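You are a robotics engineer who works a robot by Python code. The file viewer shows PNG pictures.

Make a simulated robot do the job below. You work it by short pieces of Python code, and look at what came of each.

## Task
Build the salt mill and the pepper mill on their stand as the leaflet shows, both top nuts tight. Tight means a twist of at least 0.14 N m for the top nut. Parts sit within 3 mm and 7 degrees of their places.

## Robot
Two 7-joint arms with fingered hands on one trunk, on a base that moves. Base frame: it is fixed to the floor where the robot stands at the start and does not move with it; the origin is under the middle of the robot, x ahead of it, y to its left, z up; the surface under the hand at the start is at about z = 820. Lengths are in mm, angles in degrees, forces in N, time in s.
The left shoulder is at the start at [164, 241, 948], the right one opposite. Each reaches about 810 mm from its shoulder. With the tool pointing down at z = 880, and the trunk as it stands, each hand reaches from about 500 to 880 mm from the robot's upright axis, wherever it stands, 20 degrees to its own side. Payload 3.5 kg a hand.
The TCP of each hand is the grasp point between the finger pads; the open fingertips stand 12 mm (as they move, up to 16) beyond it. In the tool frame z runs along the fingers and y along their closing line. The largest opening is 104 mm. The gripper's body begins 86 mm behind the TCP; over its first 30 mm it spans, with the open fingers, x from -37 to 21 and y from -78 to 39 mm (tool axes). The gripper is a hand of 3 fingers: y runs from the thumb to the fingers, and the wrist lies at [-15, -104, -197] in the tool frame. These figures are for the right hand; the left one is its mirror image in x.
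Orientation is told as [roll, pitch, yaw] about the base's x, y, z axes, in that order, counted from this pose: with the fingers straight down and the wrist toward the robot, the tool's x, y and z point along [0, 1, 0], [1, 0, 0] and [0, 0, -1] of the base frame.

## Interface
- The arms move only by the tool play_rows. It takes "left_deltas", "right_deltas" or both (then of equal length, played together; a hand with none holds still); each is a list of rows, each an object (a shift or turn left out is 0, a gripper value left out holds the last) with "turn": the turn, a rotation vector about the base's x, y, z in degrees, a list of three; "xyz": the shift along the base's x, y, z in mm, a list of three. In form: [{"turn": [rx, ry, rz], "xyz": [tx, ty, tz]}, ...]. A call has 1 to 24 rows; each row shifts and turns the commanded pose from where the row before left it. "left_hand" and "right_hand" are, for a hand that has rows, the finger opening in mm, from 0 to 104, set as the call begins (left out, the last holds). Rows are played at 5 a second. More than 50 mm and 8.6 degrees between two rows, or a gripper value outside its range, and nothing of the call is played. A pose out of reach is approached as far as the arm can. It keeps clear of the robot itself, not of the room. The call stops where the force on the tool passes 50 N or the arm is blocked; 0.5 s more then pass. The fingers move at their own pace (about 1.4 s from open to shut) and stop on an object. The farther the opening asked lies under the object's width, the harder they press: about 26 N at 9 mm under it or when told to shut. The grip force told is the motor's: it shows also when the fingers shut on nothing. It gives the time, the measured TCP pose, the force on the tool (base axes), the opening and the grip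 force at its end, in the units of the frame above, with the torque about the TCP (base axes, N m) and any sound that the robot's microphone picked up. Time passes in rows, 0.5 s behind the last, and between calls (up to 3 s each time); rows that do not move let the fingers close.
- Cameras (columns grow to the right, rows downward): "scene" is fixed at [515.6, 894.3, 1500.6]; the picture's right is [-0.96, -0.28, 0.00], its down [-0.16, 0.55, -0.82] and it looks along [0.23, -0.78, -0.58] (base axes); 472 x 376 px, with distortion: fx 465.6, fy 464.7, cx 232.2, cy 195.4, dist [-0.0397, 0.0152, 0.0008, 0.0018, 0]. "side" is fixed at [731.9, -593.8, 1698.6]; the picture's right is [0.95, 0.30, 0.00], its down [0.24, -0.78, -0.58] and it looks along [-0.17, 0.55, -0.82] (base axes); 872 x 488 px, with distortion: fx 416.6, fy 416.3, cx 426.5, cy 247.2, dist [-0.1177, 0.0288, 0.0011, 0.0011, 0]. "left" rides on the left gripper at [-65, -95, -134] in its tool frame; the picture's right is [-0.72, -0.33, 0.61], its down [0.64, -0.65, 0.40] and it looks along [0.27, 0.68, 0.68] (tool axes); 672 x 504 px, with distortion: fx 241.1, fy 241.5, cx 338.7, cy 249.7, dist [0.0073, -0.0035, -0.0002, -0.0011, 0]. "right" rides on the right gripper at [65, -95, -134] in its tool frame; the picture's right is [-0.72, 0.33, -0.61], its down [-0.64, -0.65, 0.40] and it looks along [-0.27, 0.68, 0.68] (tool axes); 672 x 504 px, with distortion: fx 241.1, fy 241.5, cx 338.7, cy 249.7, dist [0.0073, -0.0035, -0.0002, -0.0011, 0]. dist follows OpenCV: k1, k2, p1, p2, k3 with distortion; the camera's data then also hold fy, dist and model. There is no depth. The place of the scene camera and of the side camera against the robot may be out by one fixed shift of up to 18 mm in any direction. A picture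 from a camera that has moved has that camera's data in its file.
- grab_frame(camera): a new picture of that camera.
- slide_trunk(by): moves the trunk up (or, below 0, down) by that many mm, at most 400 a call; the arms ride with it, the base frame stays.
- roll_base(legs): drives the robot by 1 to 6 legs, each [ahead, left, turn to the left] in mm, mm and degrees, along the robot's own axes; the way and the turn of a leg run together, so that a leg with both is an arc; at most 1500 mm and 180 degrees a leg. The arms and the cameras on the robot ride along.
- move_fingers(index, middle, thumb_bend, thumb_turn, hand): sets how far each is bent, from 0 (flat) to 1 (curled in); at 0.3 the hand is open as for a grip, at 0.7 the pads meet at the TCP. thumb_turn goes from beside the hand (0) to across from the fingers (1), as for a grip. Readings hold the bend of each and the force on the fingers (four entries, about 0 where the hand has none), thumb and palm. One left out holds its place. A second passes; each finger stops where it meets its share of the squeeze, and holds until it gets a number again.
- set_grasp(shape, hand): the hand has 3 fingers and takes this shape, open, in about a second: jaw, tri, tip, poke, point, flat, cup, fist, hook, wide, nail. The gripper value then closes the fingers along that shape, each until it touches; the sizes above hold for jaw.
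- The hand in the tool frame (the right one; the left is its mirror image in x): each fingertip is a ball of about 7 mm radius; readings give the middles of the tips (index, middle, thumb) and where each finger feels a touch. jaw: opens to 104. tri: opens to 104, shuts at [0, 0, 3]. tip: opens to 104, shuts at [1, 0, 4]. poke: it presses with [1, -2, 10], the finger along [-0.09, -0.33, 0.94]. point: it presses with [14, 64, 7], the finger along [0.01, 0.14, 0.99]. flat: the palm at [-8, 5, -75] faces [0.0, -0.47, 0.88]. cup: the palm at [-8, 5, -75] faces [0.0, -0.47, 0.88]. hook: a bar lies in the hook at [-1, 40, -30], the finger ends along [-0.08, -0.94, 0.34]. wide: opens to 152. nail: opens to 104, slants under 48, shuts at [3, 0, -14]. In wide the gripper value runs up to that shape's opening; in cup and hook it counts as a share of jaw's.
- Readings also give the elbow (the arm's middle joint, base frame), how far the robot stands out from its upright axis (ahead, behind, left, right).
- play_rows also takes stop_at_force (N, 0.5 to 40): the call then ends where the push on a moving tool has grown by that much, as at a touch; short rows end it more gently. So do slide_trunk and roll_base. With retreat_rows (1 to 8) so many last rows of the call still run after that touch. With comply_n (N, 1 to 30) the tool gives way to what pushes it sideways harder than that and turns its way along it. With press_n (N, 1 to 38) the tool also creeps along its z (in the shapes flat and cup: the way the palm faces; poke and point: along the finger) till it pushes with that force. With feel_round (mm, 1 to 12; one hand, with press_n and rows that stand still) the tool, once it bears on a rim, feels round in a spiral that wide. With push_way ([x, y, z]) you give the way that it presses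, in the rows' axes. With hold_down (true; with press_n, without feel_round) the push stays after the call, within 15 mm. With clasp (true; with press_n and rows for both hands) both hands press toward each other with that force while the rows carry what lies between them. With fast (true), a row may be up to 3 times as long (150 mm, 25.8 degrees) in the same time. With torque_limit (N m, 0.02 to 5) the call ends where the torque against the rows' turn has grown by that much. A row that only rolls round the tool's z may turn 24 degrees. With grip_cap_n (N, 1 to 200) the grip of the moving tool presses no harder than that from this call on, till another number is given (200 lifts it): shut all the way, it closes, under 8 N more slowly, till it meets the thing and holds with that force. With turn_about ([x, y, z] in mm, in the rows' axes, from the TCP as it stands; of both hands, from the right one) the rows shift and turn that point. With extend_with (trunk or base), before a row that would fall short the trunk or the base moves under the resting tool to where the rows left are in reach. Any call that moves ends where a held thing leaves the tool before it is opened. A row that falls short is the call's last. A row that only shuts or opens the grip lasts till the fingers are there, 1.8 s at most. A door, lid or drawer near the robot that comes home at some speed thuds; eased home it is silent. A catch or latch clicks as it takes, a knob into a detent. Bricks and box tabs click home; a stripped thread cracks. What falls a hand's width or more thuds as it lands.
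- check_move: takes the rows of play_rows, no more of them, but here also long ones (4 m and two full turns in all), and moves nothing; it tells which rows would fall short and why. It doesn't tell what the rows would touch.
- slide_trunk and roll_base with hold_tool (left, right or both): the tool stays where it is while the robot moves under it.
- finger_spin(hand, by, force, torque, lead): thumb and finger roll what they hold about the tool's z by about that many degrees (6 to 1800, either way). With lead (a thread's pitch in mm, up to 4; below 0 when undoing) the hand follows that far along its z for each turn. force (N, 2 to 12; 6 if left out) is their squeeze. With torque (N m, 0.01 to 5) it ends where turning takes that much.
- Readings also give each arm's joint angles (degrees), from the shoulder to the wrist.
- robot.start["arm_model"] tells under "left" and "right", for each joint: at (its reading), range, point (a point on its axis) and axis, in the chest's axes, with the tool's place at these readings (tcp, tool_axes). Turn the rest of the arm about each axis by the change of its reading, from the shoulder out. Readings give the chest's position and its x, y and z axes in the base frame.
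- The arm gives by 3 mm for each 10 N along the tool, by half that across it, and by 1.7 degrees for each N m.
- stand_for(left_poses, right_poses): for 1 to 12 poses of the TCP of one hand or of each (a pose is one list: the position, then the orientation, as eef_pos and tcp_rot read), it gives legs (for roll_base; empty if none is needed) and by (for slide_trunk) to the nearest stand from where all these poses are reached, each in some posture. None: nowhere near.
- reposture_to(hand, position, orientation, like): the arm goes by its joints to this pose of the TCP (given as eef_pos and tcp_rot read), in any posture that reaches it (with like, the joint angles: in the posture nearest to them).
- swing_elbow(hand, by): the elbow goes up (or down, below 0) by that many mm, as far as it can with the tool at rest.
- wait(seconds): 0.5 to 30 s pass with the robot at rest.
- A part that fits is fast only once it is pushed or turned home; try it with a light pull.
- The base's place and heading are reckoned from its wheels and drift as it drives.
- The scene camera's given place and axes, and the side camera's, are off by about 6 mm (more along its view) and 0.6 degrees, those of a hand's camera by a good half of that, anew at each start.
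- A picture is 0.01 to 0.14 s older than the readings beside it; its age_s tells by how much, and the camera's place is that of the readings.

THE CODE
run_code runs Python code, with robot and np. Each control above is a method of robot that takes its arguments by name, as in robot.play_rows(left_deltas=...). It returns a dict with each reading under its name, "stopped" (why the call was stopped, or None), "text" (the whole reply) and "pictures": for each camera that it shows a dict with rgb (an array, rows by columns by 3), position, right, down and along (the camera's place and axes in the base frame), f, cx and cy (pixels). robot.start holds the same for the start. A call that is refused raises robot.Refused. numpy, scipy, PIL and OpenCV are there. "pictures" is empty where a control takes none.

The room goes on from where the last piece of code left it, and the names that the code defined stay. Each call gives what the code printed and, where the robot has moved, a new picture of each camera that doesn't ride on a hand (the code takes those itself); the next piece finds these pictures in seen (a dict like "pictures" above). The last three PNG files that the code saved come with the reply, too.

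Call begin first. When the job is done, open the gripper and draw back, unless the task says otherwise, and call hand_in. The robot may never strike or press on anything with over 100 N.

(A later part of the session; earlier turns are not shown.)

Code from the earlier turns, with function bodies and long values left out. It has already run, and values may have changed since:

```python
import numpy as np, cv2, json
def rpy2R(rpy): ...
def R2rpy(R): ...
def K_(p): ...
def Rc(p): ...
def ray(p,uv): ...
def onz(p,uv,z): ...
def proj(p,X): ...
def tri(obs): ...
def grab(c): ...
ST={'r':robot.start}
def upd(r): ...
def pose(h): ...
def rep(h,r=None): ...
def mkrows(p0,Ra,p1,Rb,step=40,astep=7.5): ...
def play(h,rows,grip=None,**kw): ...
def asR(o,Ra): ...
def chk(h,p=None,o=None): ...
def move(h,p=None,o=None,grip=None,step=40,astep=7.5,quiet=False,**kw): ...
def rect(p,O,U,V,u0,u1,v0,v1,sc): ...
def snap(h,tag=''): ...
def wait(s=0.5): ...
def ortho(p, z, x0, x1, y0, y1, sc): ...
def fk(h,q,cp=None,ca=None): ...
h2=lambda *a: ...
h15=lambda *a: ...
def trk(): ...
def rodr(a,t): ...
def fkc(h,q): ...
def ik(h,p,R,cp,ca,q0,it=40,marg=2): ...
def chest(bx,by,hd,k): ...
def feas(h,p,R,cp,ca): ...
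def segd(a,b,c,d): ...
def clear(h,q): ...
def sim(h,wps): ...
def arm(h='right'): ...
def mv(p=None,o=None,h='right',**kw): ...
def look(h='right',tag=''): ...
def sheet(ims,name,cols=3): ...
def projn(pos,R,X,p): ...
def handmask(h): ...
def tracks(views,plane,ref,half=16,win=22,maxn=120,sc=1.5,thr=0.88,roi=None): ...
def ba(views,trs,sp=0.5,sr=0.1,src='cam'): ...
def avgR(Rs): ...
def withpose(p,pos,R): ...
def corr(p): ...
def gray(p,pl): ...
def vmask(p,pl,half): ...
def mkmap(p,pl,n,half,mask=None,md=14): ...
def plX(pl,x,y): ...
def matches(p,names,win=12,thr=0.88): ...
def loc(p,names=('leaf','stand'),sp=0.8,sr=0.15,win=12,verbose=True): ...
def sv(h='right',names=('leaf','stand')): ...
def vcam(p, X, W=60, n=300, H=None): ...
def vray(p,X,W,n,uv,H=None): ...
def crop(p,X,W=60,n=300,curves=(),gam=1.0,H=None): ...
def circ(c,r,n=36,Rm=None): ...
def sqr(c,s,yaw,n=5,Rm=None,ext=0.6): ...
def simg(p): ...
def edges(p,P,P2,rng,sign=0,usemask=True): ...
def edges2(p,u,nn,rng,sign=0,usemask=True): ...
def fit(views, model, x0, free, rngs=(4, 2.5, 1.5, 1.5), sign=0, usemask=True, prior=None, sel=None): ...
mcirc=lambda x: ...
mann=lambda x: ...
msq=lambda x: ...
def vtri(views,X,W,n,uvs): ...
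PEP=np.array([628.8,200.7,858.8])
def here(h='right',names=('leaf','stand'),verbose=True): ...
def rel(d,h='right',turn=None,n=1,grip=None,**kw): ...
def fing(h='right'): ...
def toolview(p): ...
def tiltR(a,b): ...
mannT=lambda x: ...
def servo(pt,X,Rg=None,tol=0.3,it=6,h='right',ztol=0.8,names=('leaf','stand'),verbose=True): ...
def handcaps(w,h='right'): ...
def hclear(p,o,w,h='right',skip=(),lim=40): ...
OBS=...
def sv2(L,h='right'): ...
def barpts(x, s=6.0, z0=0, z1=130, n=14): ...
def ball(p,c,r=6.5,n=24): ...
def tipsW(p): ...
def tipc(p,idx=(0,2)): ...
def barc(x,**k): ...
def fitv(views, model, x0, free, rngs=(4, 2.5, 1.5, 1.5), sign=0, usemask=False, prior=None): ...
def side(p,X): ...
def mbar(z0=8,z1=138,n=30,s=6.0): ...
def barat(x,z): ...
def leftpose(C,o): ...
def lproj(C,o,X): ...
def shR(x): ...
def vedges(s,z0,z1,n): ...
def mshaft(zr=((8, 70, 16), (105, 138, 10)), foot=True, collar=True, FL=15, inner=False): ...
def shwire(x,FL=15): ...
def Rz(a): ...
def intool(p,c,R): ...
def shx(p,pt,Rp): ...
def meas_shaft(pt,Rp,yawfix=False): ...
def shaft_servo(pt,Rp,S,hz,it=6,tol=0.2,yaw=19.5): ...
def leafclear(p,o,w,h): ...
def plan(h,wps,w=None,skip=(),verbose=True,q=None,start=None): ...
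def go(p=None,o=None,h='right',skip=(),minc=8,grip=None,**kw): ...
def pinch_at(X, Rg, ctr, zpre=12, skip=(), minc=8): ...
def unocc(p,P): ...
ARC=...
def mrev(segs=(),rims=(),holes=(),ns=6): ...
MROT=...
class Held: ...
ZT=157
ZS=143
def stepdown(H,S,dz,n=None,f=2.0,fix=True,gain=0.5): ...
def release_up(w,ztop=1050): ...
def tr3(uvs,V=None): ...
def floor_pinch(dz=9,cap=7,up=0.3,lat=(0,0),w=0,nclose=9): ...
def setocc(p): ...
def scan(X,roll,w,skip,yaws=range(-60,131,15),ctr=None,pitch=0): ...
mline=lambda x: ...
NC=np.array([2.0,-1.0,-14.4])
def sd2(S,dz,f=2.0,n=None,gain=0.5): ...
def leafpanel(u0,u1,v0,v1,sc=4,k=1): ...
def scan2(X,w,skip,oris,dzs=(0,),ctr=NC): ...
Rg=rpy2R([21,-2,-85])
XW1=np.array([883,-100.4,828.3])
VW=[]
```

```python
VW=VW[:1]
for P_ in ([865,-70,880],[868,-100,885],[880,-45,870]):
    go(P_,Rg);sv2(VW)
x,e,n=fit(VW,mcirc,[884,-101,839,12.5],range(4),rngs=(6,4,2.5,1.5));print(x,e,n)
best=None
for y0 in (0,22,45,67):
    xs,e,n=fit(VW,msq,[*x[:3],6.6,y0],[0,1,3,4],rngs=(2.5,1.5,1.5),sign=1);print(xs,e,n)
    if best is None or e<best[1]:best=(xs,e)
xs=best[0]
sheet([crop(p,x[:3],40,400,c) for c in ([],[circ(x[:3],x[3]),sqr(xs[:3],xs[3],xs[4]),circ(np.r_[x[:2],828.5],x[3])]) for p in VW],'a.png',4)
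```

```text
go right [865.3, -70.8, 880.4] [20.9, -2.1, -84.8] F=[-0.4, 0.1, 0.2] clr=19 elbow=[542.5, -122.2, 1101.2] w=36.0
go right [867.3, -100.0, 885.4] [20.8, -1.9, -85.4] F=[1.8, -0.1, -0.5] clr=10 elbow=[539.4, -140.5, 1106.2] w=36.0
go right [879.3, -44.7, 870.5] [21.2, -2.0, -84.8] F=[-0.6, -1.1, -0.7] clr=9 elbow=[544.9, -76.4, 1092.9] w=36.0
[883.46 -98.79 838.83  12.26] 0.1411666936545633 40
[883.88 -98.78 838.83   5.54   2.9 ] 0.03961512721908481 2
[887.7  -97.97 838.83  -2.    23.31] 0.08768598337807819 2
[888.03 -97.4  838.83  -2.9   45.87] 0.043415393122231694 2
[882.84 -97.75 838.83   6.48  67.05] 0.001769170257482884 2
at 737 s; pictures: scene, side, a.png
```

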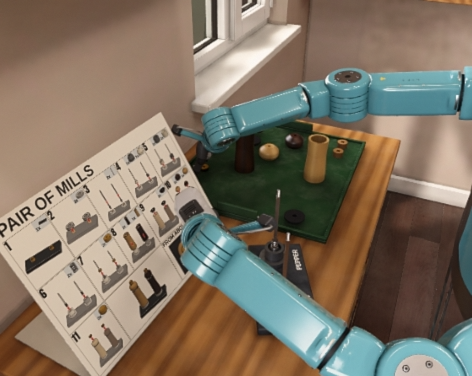

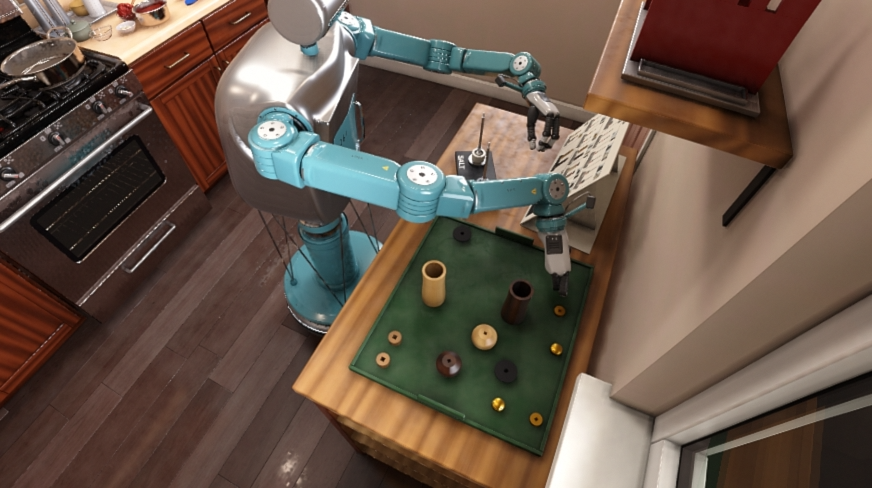

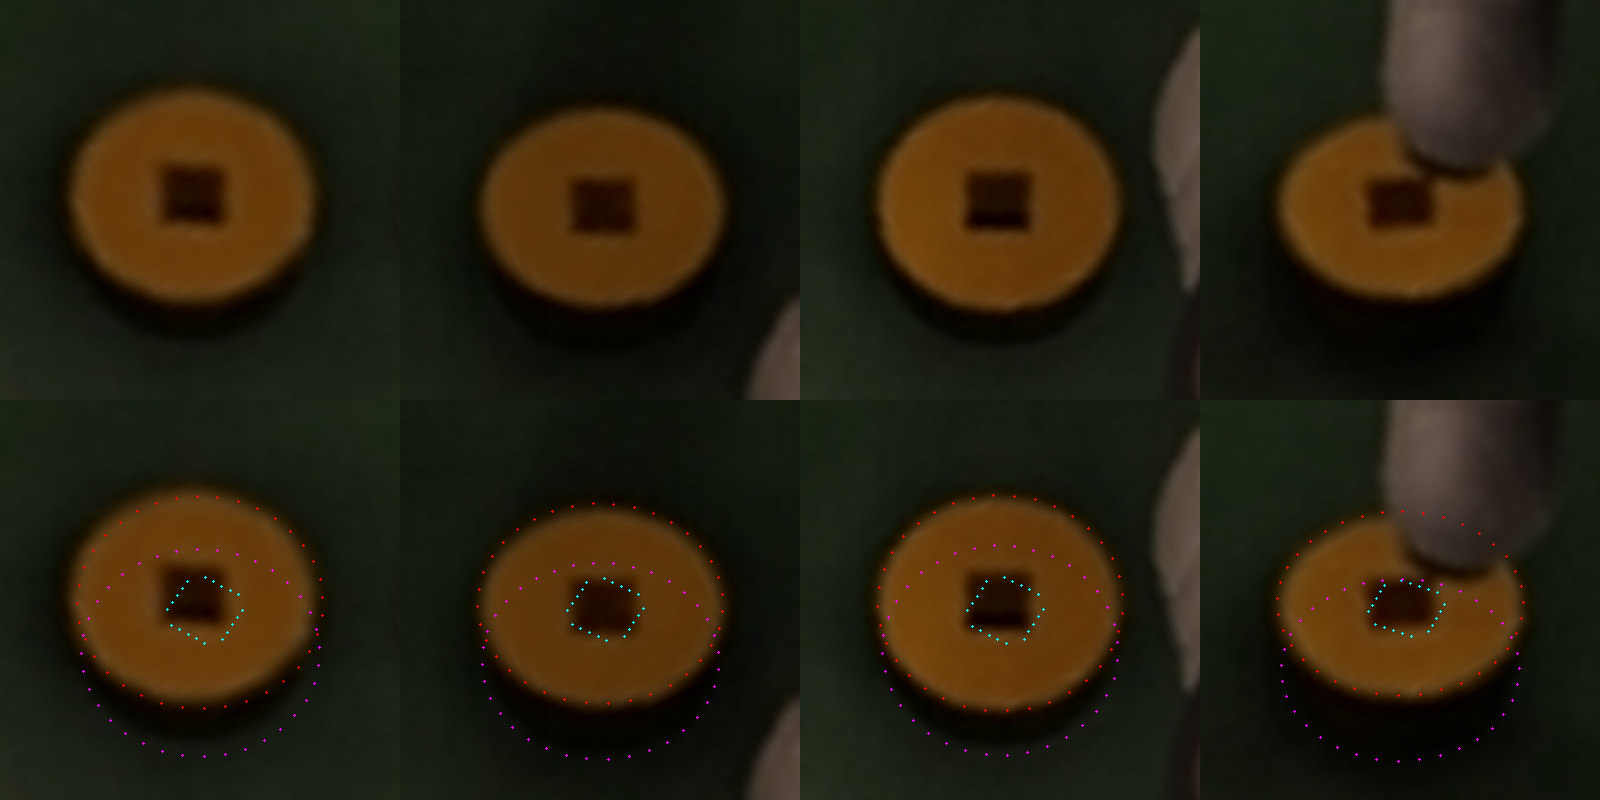

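```python
x,e,n=fit(VW[1:3],mcirc,x,range(4),rngs=(2.5,1.5),usemask=False);print(x,e,n)
for p in VW[:3]:
    xs,e,n=fit([p],msq,[*x[:3],6.6,3],[0,1,3,4],rngs=(2.5,1.5,1.5),usemask=False);print(xs,e,n)
XW1=np.array([883.5,-98.8,828.5])
go(np.r_[XW1[:2],870]-Rg@NC,Rg,skip=('wash1',))
go(np.r_[XW1[:2],848]-Rg@NC,Rg,skip=('wash1',),step=6,stop_at_force=3)
p=corr(snap('right'));fing()
xs,e,n=fit([p],msq,[*x[:3],6.6,3],[0,1,4],rngs=(3,2.5,1.5,1.5),usemask=False);print(xs,e,n,'pinch',p['tv']+p['Rv']@NC, tipc(p))
sheet([crop(p,x[:3],70,500,c,gam=.7) for c in ([],[circ(xs[:3],x[3]),sqr(xs[:3],xs[3],xs[4])])],'a.png',4)
```

```text
[ 883.64 -100.21  836.01   12.31] 0.16900520641262212 72
[ 884.53 -100.99  836.01    6.36    7.3 ] 0.0622127834081161 20
[ 883.27 -100.11  836.01    6.41    7.93] 0.060905495772153026 20
[ 883.88 -100.22  836.01    6.39    6.41] 0.071353525535043 20
go right [887.7, -101.7, 857.2] [20.8, -2.0, -84.7] F=[0.1, -0.2, 0.4] clr=18 elbow=[543.2, -109.2, 1084.1] w=36.0
go right [887.5, -99.9, 832.9] [20.9, -2.6, -85.3] F=[0.6, 0.9, -0.6] clr=18 elbow=[539.6, -92.7, 1071.2] w=36.0
w 36.0 gf 0.0 ff [0.1, 0.0, 0.0, 0.1, 0.0, 0.0] tips [[1.5, 24.9, -14.1], [-8.0, -3.4, -48.3], [2.2, -26.2, -14.2]] []
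[ 883.41 -100.29  836.01    6.6     6.52] 0.07017468804780178 20 pinch [883.84 -97.73 847.1 ] [[ 879.1  -123.33  847.8 ]
 [ 879.36 -122.15  846.61]
 [ 880.05 -121.07  845.5 ]
 [ 881.12 -120.16  844.54]
 [ 882.49 -119.48  843.81]
 [ 884.07 -119.08  843.35]
 [ 885.76 -118.99  843.19]
 [ 887.44 -119.21  843.35]
 [ 888.99 -119.72  843.81]
 [ 890.3  -120.5   844.54]
 [ 891.3  -121.49  845.5 ]
 [ 891.91 -122.62  846.61]
 [ 892.09 -123.81  847.8 ]
 [ 891.82 -124.99  848.99]
 [ 891.13 -126.07  850.1 ]
 [ 890.06 -126.98  851.06]
 [ 888.69 -127.66  851.79]
 [ 887.11 -128.06  852.25]
 [ 885.42 -128.16  852.4 ]
 [ 883.75 -127.94  852.25]
 [ 882.2  -127.42  851.79]
 [ 880.88 -126.64  851.06]
 [ 879.88 -125.66  850.1 ]
 [ 879.27 -124.53  848.99]
 [ 875.58  -71.96  845.85]
 [ 875.95  -70.55  844.97]
 [ 876.73  -69.29  844.15]
 [ 877.88  -68.25  843.45]
 [ 879.31  -67.52  842.91]
 [ 880.92  -67.13  842.57]
 [ 882.62  -67.11  842.46]
 [ 884.27  -67.47  842.57]
 [ 885.77  -68.19  842.91]
 [ 887.02  -69.2   843.45]
 [ 887.93  -70.45  844.15]
 [ 888.44  -71.85  844.97]
 [ 888.51  -73.3   845.85]
 [ 888.14  -74.7   846.73]
 [ 887.36  -75.97  847.55]
 [ 886.21  -77.    848.25]
 [ 884.78  -77.74  848.79]
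 [ 883.17  -78.13  849.13]
 [ 881.47  -78.14  849.24]
 [ 879.82  -77.78  849.13]
 [ 878.32  -77.07  848.79]
 [ 877.07  -76.05  848.25]
 [ 876.16  -74.81  847.55]
 [ 875.65  -73.41  846.73]]
at 739 s; pictures: scene, side, a.png
```

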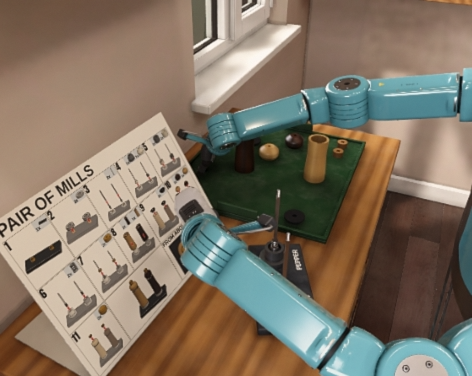

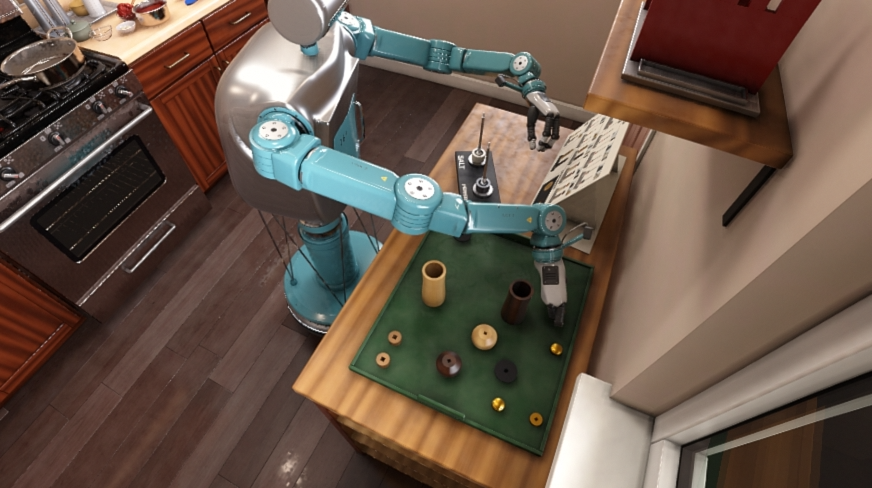

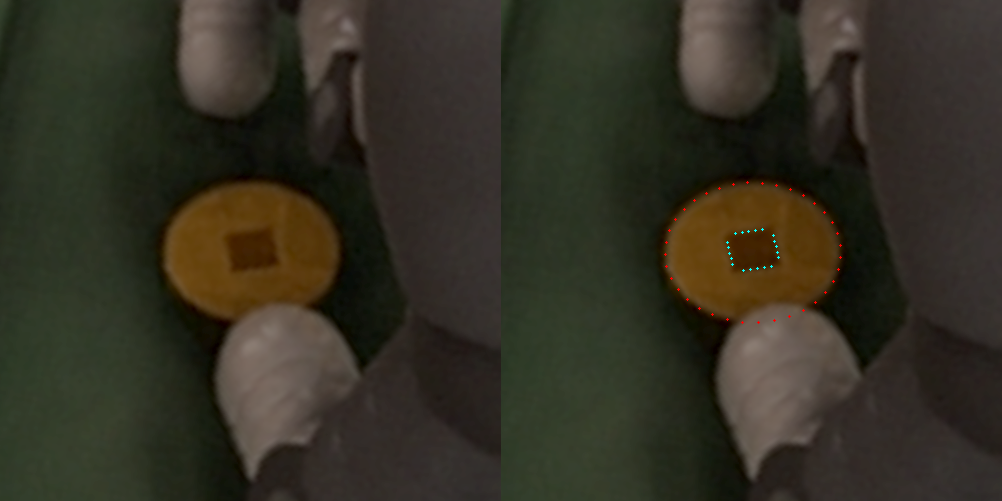

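```python
r=rel([-0.3,-2.3,-7],n=4,stop_at_force=2.5);rep('right')
p=corr(snap('right'));xs,e,n=fit([p],msq,xs,[0,1,4],rngs=(3,2.5,1.5,1.5),usemask=False);pc=p['tv']+p['Rv']@NC;print(xs,e,n,'pinch',pc)
lat=np.clip((xs[:2]-pc[:2])*0.7,-1.5,1.5)
pa,pb=floor_pinch(dz=9,cap=6,up=0.3,lat=lat)
sheet([crop(pa,xs[:3],70,500,gam=.7),crop(pb,xs[:3]+[0,0,15],70,500,gam=.7)],'a.png',4)
```

```text
t=739.9 right pos=[887.7, -100.8, 826.1] rot=[21.0, -2.5, -85.3] F=[-0.8, 0.2, -0.6] T=[0.03, -0.02, 0.0] w=36.0 gf=0.0 stop=None
[ 883.34 -100.18  836.01    6.6     6.29] 0.08700971459204244 20 pinch [883.38 -99.32 839.73]
t=741.2 right pos=[886.7, -101.9, 823.4] rot=[21.0, -2.2, -85.2] F=[0.4, -0.3, 2.1] T=[0.07, 0.01, 0.03] w=36.2 gf=0.0 stop=stopped in row 4 (right hand): the force on the tool changed by as much as was asked; the commanded pose now lies on the row's line, as far along as the tool got
w 36.2 gf 0.0 ff [0.1, 0.1, 0.0, 0.0, 1.8, 0.0] tips [[1.5, 24.9, -14.1], [-8.0, -3.4, -48.3], [1.4, -26.0, -15.1]] ['right_touch: [-, -, [-3.2, -27.5, -6.8]]']
w 17.8 gf 5.8 ff [7.7, 0.1, 0.0, 0.0, 7.7, 0.1] tips [[2.2, 15.6, -13.4], [-8.2, -3.0, -57.8], [3.4, -17.7, -15.5]] ['right_touch: [[2.8, 10.8, -11.6], -, [1.7, -13.7, -10.5]]']
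w 17.8 gf 5.7 ff [7.5, 0.0, 0.0, 0.0, 7.5, 0.0] tips [[2.2, 15.6, -13.4], [-8.2, -3.0, -57.8], [3.4, -17.7, -15.5]] ['right_touch: [[3.3, 10.6, -11.8], -, [1.6, -12.6, -10.9]]']
at 747 s; pictures: scene, side, a.png
```

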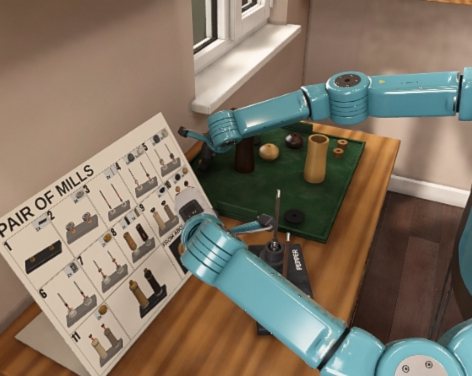

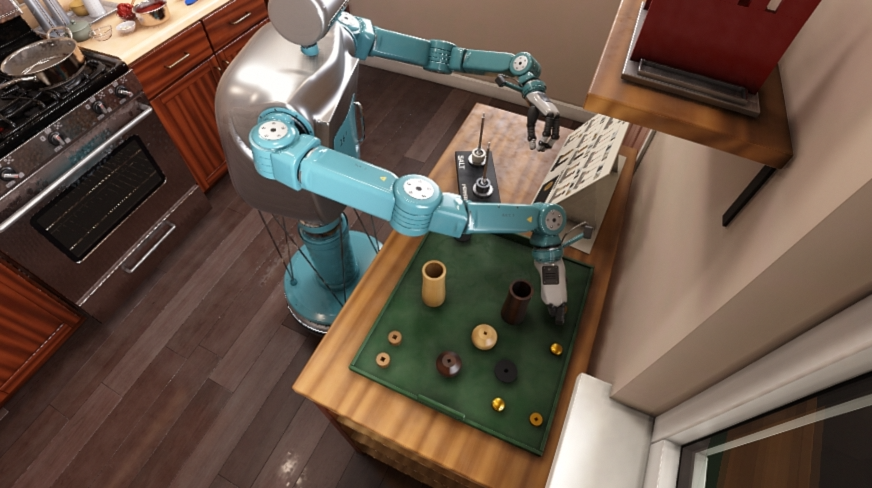

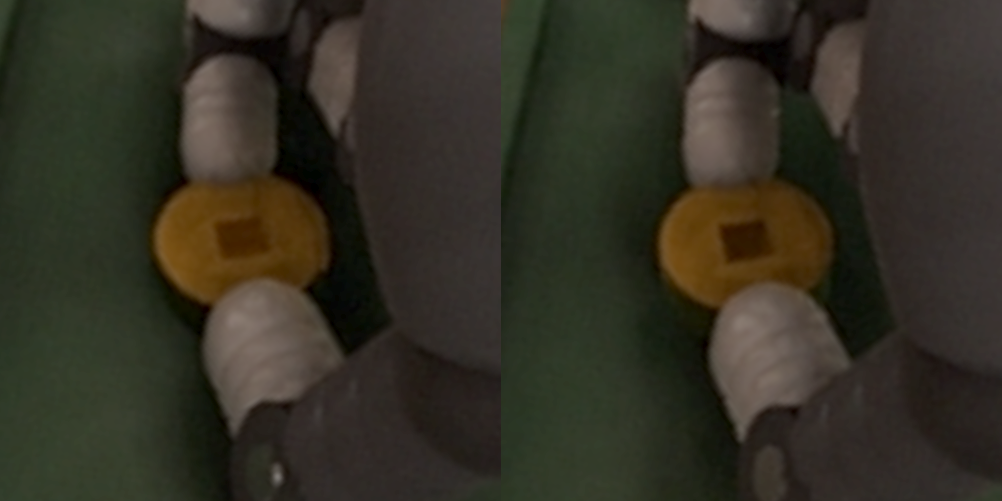

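```python
print({k:np.round(np.degrees(v)) for k,v in ARC.items()})
print(MROT.__closure__ and [c.cell_contents for c in MROT.__closure__])
OBS.pop('wash1',None)
rel([0,0,40],n=3)
go([885,-80,1010],Rg)
fing()
go([760,40,1050],[21,-2,-40])
go([660,150,1060],[21,-2,18]);fing()
```

```text
{'all': array([  0.,  11.,  22.,  34.,  45.,  56.,  68.,  79.,  90., 101., 112.,
       124., 135., 146., 158., 169., 180., 191., 202., 214., 225., 236.,
       247., 259., 270., 281., 292., 304., 315., 326., 338., 349.]), 'in': array([  0.,  18.,  36.,  54.,  72.,  90., 108., 126., 144., 162., 180.,
       198., 216., 234., 252., 270., 288., 306., 324., 342.]), 'front': array([-69., -58., -48., -37., -26., -16.,  -5.,   5.,  16.,  26.,  37.,
        48.,  58.,  69.]), 'back': array([111., 122., 132., 143., 154., 164., 175., 185., 196., 206., 217.,
       228., 238., 249.]), 'sides': array([  69.,   78.,   87.,   96.,  105.,  115.,  -69.,  -78.,  -87.,
        -96., -105., -115.]), 'fsides': array([ 29.,  37.,  46.,  54.,  63.,  72.,  80., -29., -37., -46., -54.,
       -63., -72., -80.])}
[[(6.4, 16, 'r')], 6, [(12.2, 0, 'front', 'l'), (8.2, 16, 'back', 'lr'), (8.2, 16, 'front', 'r'), (12.2, 6.5, 'sides', 'r'), (12.2, 0, 'fsides', 'r')], [(12.3, 0, 12.3, 6.5, 'l'), (12.3, 6.5, 8.2, 16, 'l')]]
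go right [885.9, -79.8, 1009.1] [20.9, -2.0, -85.1] F=[-0.6, -0.5, -0.4] clr=32 elbow=[542.2, -104.9, 1164.0] w=18.0
w 18.0 gf 6.0 ff [7.4, 0.1, 0.1, 0.0, 7.5, 0.0] tips [[2.2, 15.6, -13.4], [-8.1, -3.3, -59.3], [2.3, -18.7, -14.9]] ['right_touch: [[3.1, 11.2, -11.9], -, [0.7, -13.2, -10.7]]']
go right [759.8, 38.1, 1050.0] [21.1, -2.2, -40.0] F=[-0.7, 0.2, 0.1] clr=72 elbow=[514.8, -212.1, 1183.5] w=18.0
go right [658.8, 151.0, 1059.0] [21.0, -1.8, 18.2] F=[0.2, -0.9, 0.6] clr=55 elbow=[510.2, -226.6, 1174.5] w=18.0
w 18.0 gf 6.3 ff [7.2, 0.0, 0.1, 0.1, 7.2, 0.0] tips [[2.2, 15.6, -13.4], [-8.1, -3.3, -59.3], [2.3, -18.7, -14.9]] ['right_touch: [[2.6, 11.3, -11.8], -, [0.7, -12.8, -12.2]]']
at 753 s; pictures: scene, side
```

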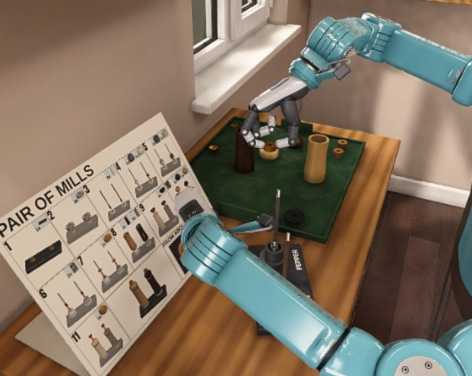

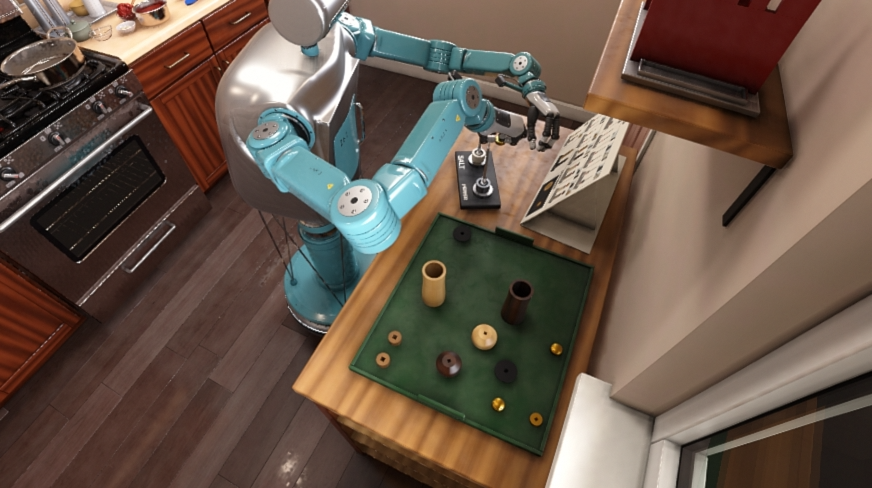

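```python
def mkwas(h=8,r=12.3): return mrev([(r,0,r,h,'l')],[(r,0,'front','l'),(r,h,'all','r'),(r,h,'back','l'),(r,h,'front','l')],[(6.4,h,'r')])
MWAS=mkwas()
H=Held(MWAS,pa,np.r_[xs[:2],828.3,0,0,6.3],sq=True);print(H.pt)
Rq=rpy2R([21,-2,18])
go(PEP+[0,0,ZT+12]-Rq@H.pt,Rq,minc=-5)
H.pred();print(H.x);H.show(W=50,dz=4,name='b.png')
H.meas(rngs=(6,4,2.5,1.5,1.5));print(H.x,H.e,H.n);H.show(W=50,dz=4)
```

```text
[-1.08 -1.83 -5.87]
go right [630.7, 204.3, 1024.0] [20.9, -1.8, 18.1] F=[-0.4, -0.4, -0.6] clr=0 elbow=[526.0, -187.0, 1169.1] w=18.1
[ 629.98  200.95 1028.91    1.16    0.22  109.77]
[ 630.44  204.12 1029.98   -1.75   -8.1   110.61] 0.28 74
at 755 s; pictures: scene, side, b.png, a.png
```

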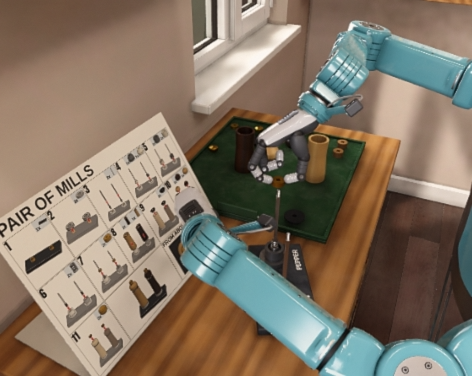

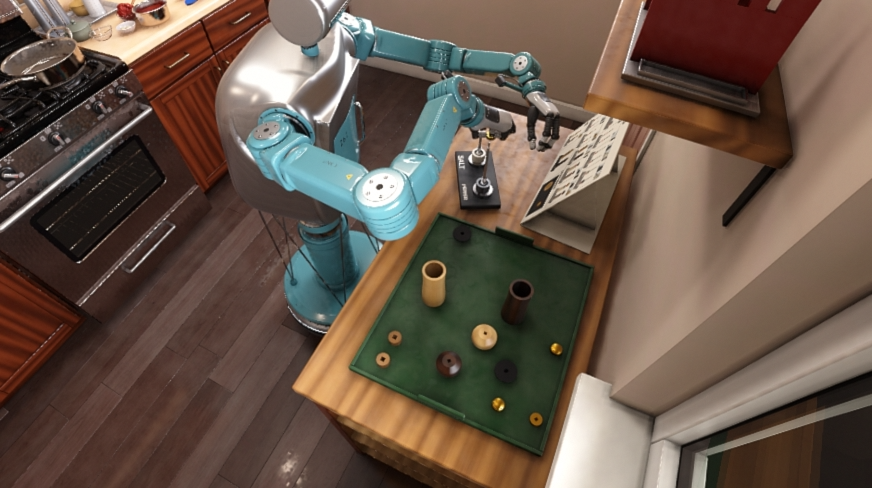

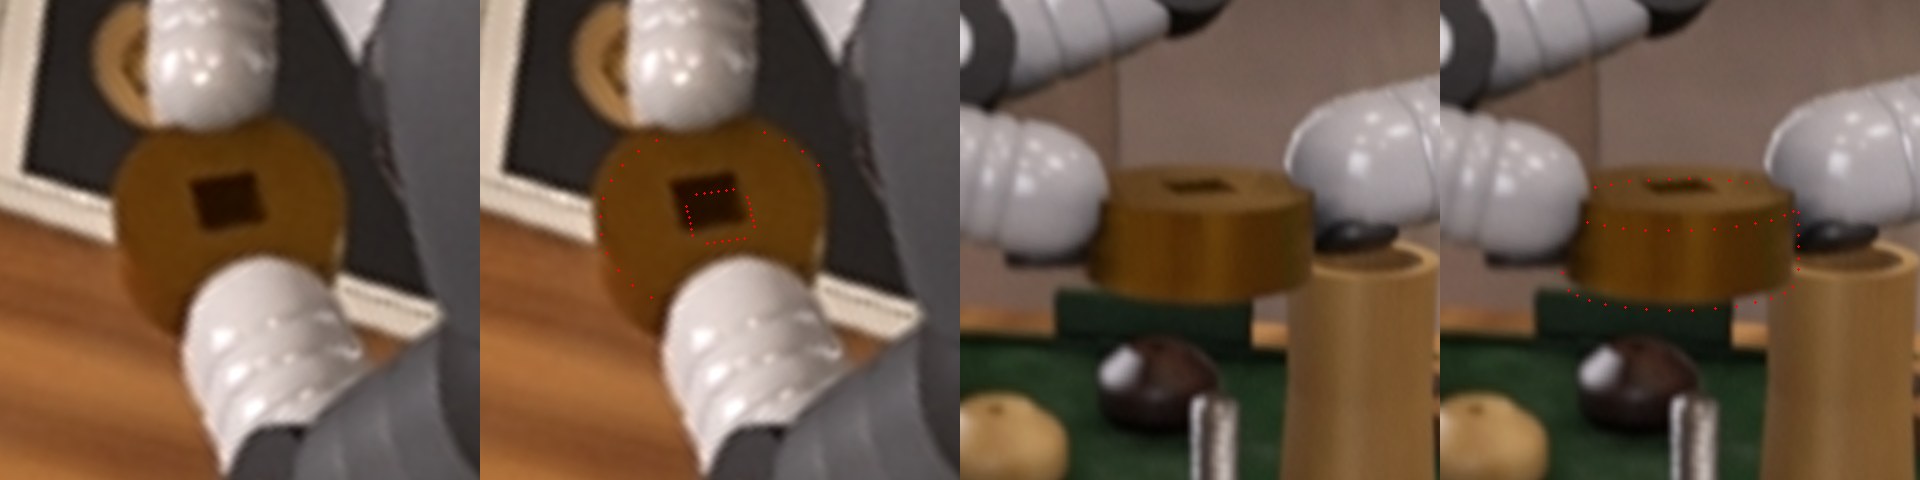

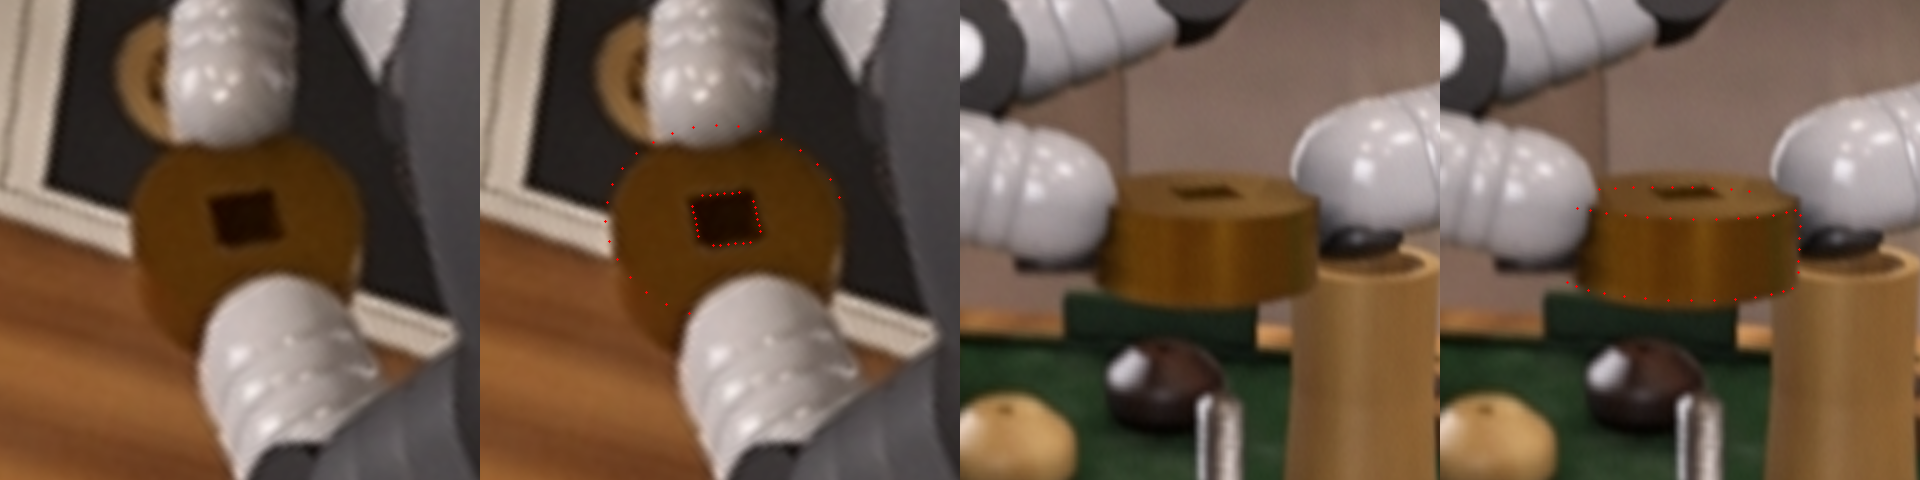

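```python
def mkwas(h=9,r=12.0): return mrev([(r,0,r,h,'l')],[(r,0,'front','l'),(r,h,'all','r'),(r,h,'back','l'),(r,h,'front','l')],[(6.4,h,'rl')])
res=[]
for h_ in (8.5,9,9.5,10):
    for r_ in (11.7,12,12.3):
        x,e,n=fitv([H.p,H.pl],mkwas(h_,r_),[630.3,202.5,1029.8,0,0,110],range(6),rngs=(4,2.5,1.5,1.5),prior=[.05,.05,.05,.1,.1,.15]);print(h_,r_,x,e,n);res.append((e,h_,r_,x))
e,h_,r_,x=min(res,key=lambda t:t[0]);MWAS=mkwas(h_,r_);H=Held(MWAS,H.p,x);H.meas();print(h_,r_,H.x,H.e,H.n);H.show(W=40,dz=4)
```

```text
8.5 11.7 [ 629.96  203.47 1030.24   -2.24   -0.05  108.44] 0.18 105
8.5 12 [ 630.01  203.45 1030.23   -2.29   -0.78  107.97] 0.23 104
8.5 12.3 [ 630.01  203.47 1030.26   -1.92   -1.45  106.82] 0.24 101
9 11.7 [ 629.97  203.46 1029.76   -1.68   -0.14  108.87] 0.14 105
9 12 [ 630.01  203.46 1029.74   -1.63   -0.8   108.77] 0.22 105
9 12.3 [ 630.06  203.48 1029.74   -1.67   -1.46  108.72] 0.26 102
9.5 11.7 [ 629.95  203.48 1029.29   -1.65   -0.46  107.74] 0.18 104
9.5 12 [ 630.08  203.47 1029.27   -2.29   -1.14  107.29] 0.24 100
9.5 12.3 [ 630.02  203.51 1029.29   -1.66   -1.85  107.61] 0.27 96
10 11.7 [ 629.69  203.83 1029.18   -0.42   -5.12  110.4 ] 0.26 99
10 12 [ 630.09  203.48 1028.75   -2.46   -0.99  108.15] 0.23 95
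10 12.3 [ 630.05  203.51 1028.76   -1.99   -1.61  108.49] 0.22 92
9 11.7 [ 629.99  203.45 1029.76   -1.44    0.07  107.47] 0.2 106
at 755 s; pictures: scene, side, a.png
```

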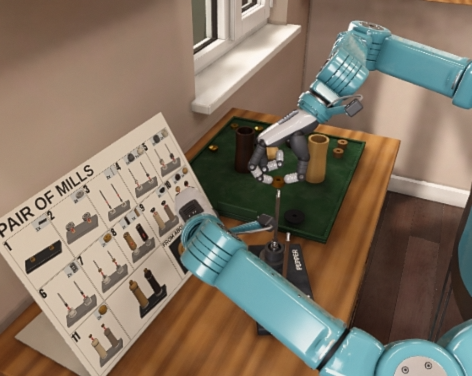

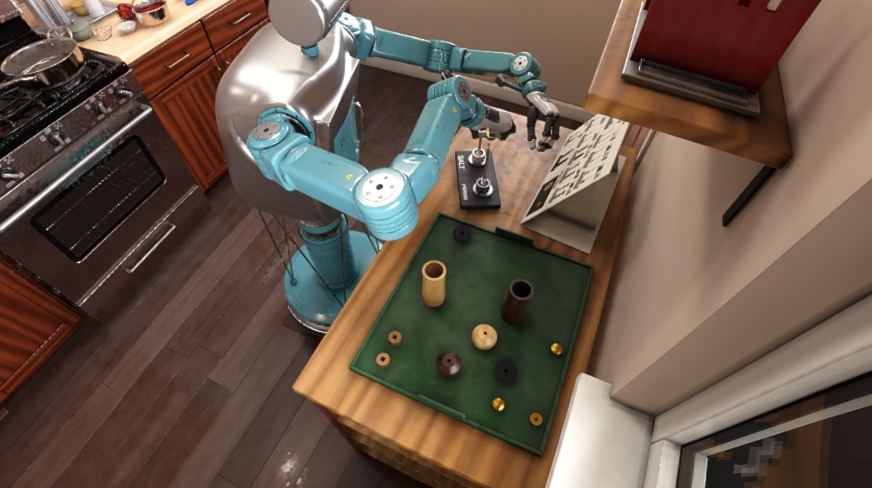

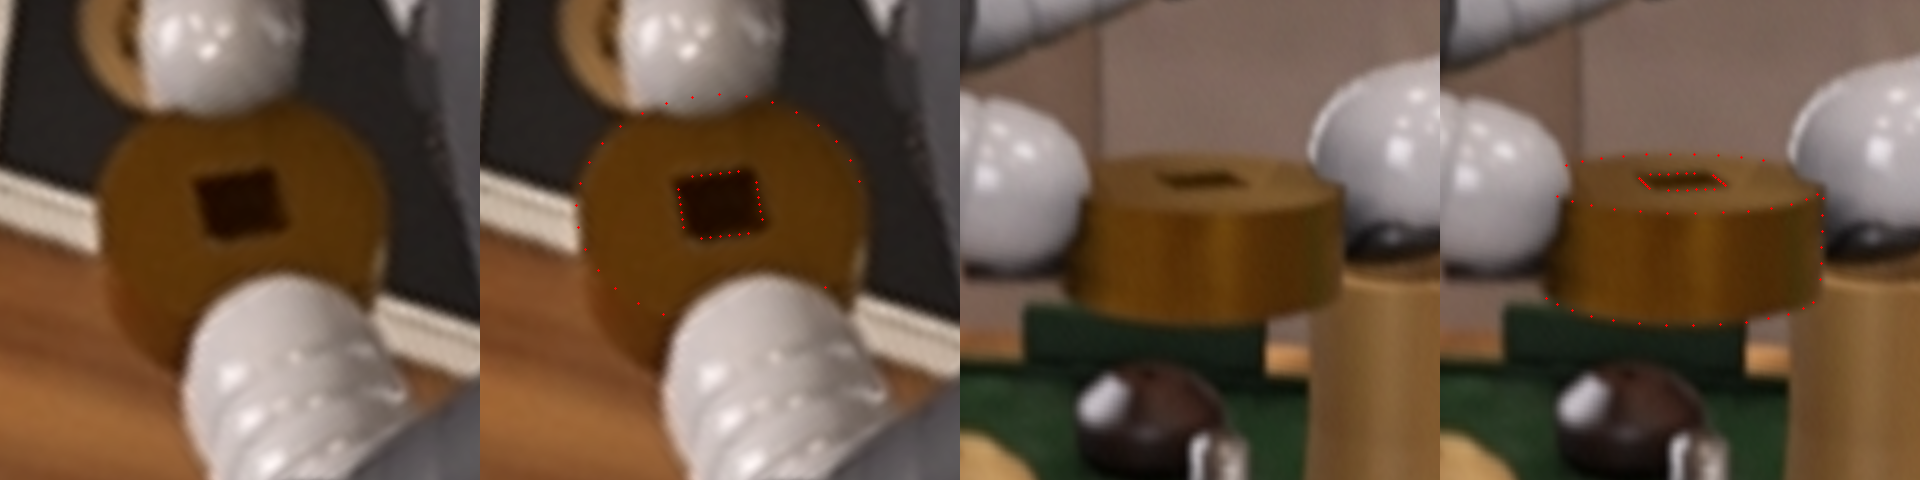

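```python
H.servo(PEP+[0,0,ZT+2.5])
ims=[crop(H.pl,PEP+[0,0,ZT],50,400)]
for dz in (5,5,4):
    ok=stepdown(H,PEP,dz)
    ims.append(crop(H.pl,PEP+[0,0,ZS+8],50,400))
    if not ok:break
sheet(ims,'a.png',4)
```

```text
0 [ 629.96  203.45 1029.79   -1.68    0.06  106.96] 0.23 107 err [ -1.16  -2.75 -11.49] rot [0.01 0.96 2.54]
  1 [ 629.05  199.53 1018.84   -0.18   -0.6   108.17] 0.22 107 err [-0.25  1.17 -0.54] rot [-0.34  0.1   1.33]
  2 [ 628.77  200.17 1018.9    -0.56   -1.1   107.51] 0.22 109 err [ 0.03  0.53 -0.6 ] rot [-0.64  0.31  1.99]
  3 [ 629.16  200.67 1018.75   -0.72   -0.93  110.46] 0.27 107 err [-0.36  0.03 -0.45] rot [-0.53  0.42 -0.96]
  4 [ 629.21  200.66 1018.76   -0.23   -0.81  111.02] 0.25 110 err [-0.41  0.04 -0.46] rot [-0.46  0.14 -1.52]
  5 [ 628.25  200.31 1018.64   -0.15   -0.94  111.42] 0.22 110 err [ 0.55  0.39 -0.34] rot [-0.54  0.1  -1.92]
z 155.0 xy err [-0.2   0.53] lean/yaw [  0.45   4.64 110.18] slip [-0.31 -0.51  0.39] F [-0.4, -0.2, -0.6] gf 6.1 
z 149.8 xy err [0.22 0.08] lean/yaw [ -0.23   1.39 105.29] slip [ 0.17  0.35 -0.29] F [-0.2, 0.1, 0.5] gf 5.4 
z 145.9 xy err [0.37 0.11] lean/yaw [ -0.18   1.21 120.45] slip [-0.17 -0.22 -0.14] F [-0.4, 1.0, 0.0] gf 5.7
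at 765 s; pictures: scene, side, a.png
```

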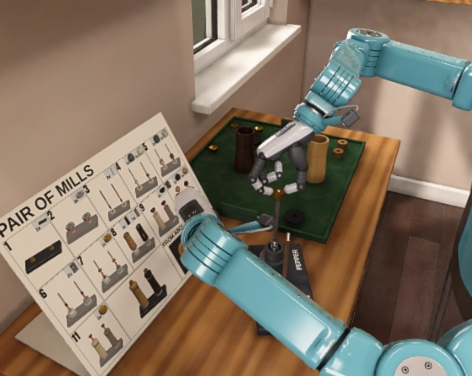

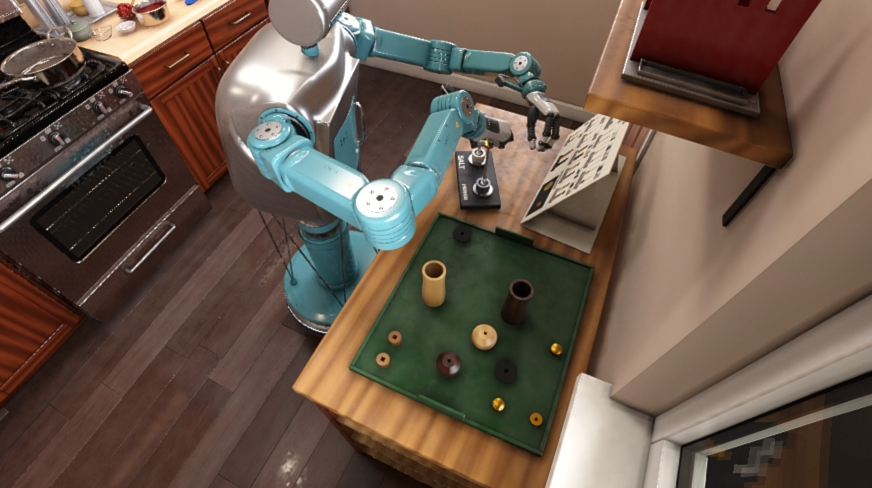

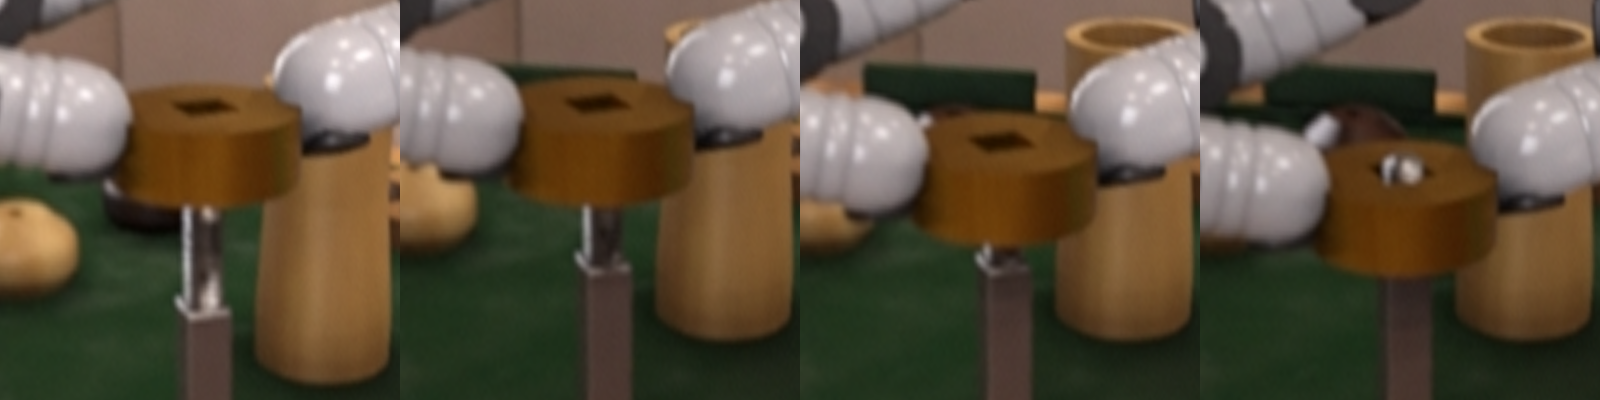

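```python
T=H.x[:3]+[0,0,9]
sheet([crop(q,T,30,480,c,gam=.8) for q in (H.p,H.pl) for c in ([],[sqr(T,6.4,19.5)])],'a.png',4);rep('right');fing()
```

```text
t=765.0 right pos=[629.1, 204.2, 998.8] rot=[21.7, -1.0, 22.2] F=[-0.2, 0.4, -0.7] T=[0.03, 0.02, -0.01] w=18.1 gf=6.4 stop=None
w 18.1 gf 6.4 ff [6.9, 0.1, 0.1, 0.1, 7.1, 0.0] tips [[2.2, 15.6, -13.4], [-8.1, -3.3, -59.3], [2.3, -18.7, -14.9]] ['right_touch: [[3.2, 11.0, -12.3], -, [2.7, -13.4, -11.7]]']
at 765 s; pictures: a.png
```

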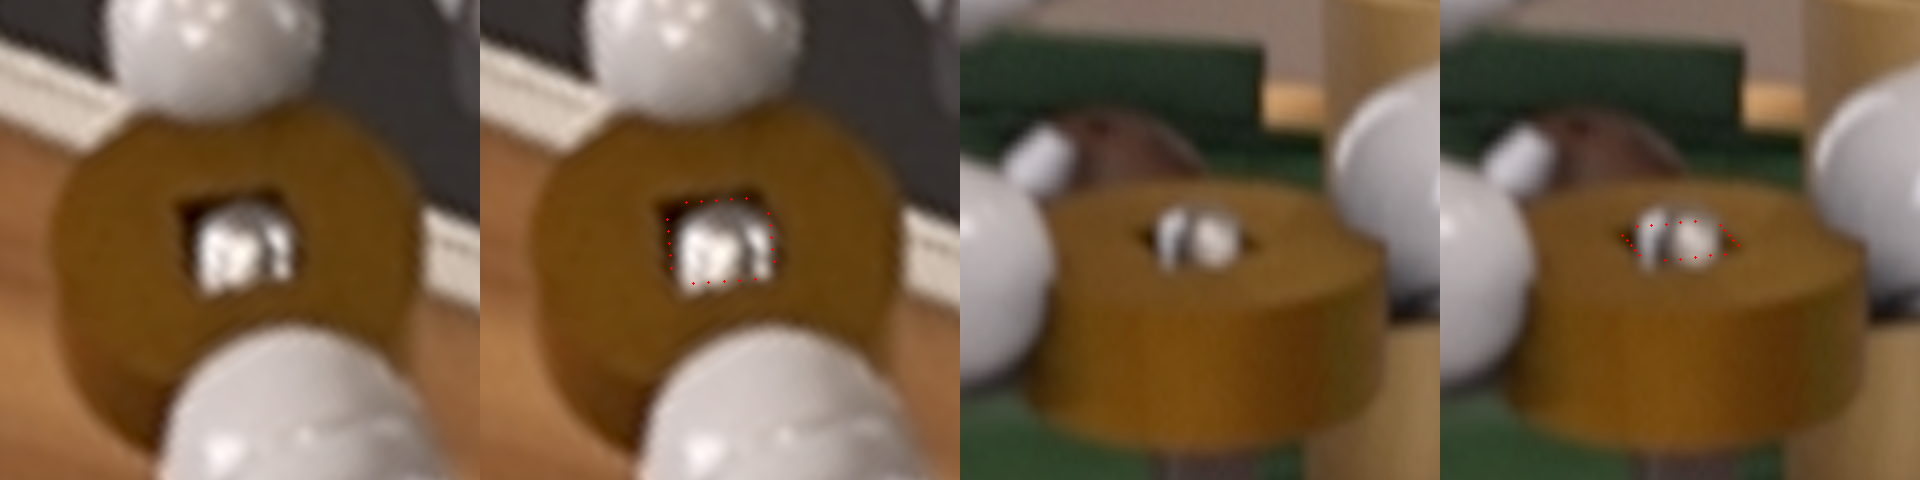

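```python
def topview(p,C,W=16,n=480,yaw=19.5,gam=0.8,grid=True):
    t=(np.arange(n)-n/2+.5)*W/n;U,V_=np.meshgrid(t,t);R=Rz(yaw)
    P=np.array(C)+(-V_)[...,None]*R[:,0]+(-U)[...,None]*R[:,1]
    uv=proj(p,P.reshape(-1,3)).reshape(n,n,2).astype('f4');im=cv2.remap(p['rgb'],uv[...,0],uv[...,1],cv2.INTER_CUBIC)
    im=(255*(im/255.)**gam).astype('u1')
    if grid:
        for a in (-3.2,3.2):
            k=int(round(n/2+a*n/W));im[k,::4]=(0,255,255);im[::4,k]=(0,255,255)
    return im
rel([0,0,6],n=3);H.meas();print(H.x)
ims=[topview(H.p,H.x[:3]+[0,0,9]),topview(H.pl,H.x[:3]+[0,0,9])]
sheet(ims,'a.png',4)
```

```text
[ 628.66  200.74 1009.97   -0.36    1.04  109.19]
at 766 s; pictures: scene, side, a.png
```

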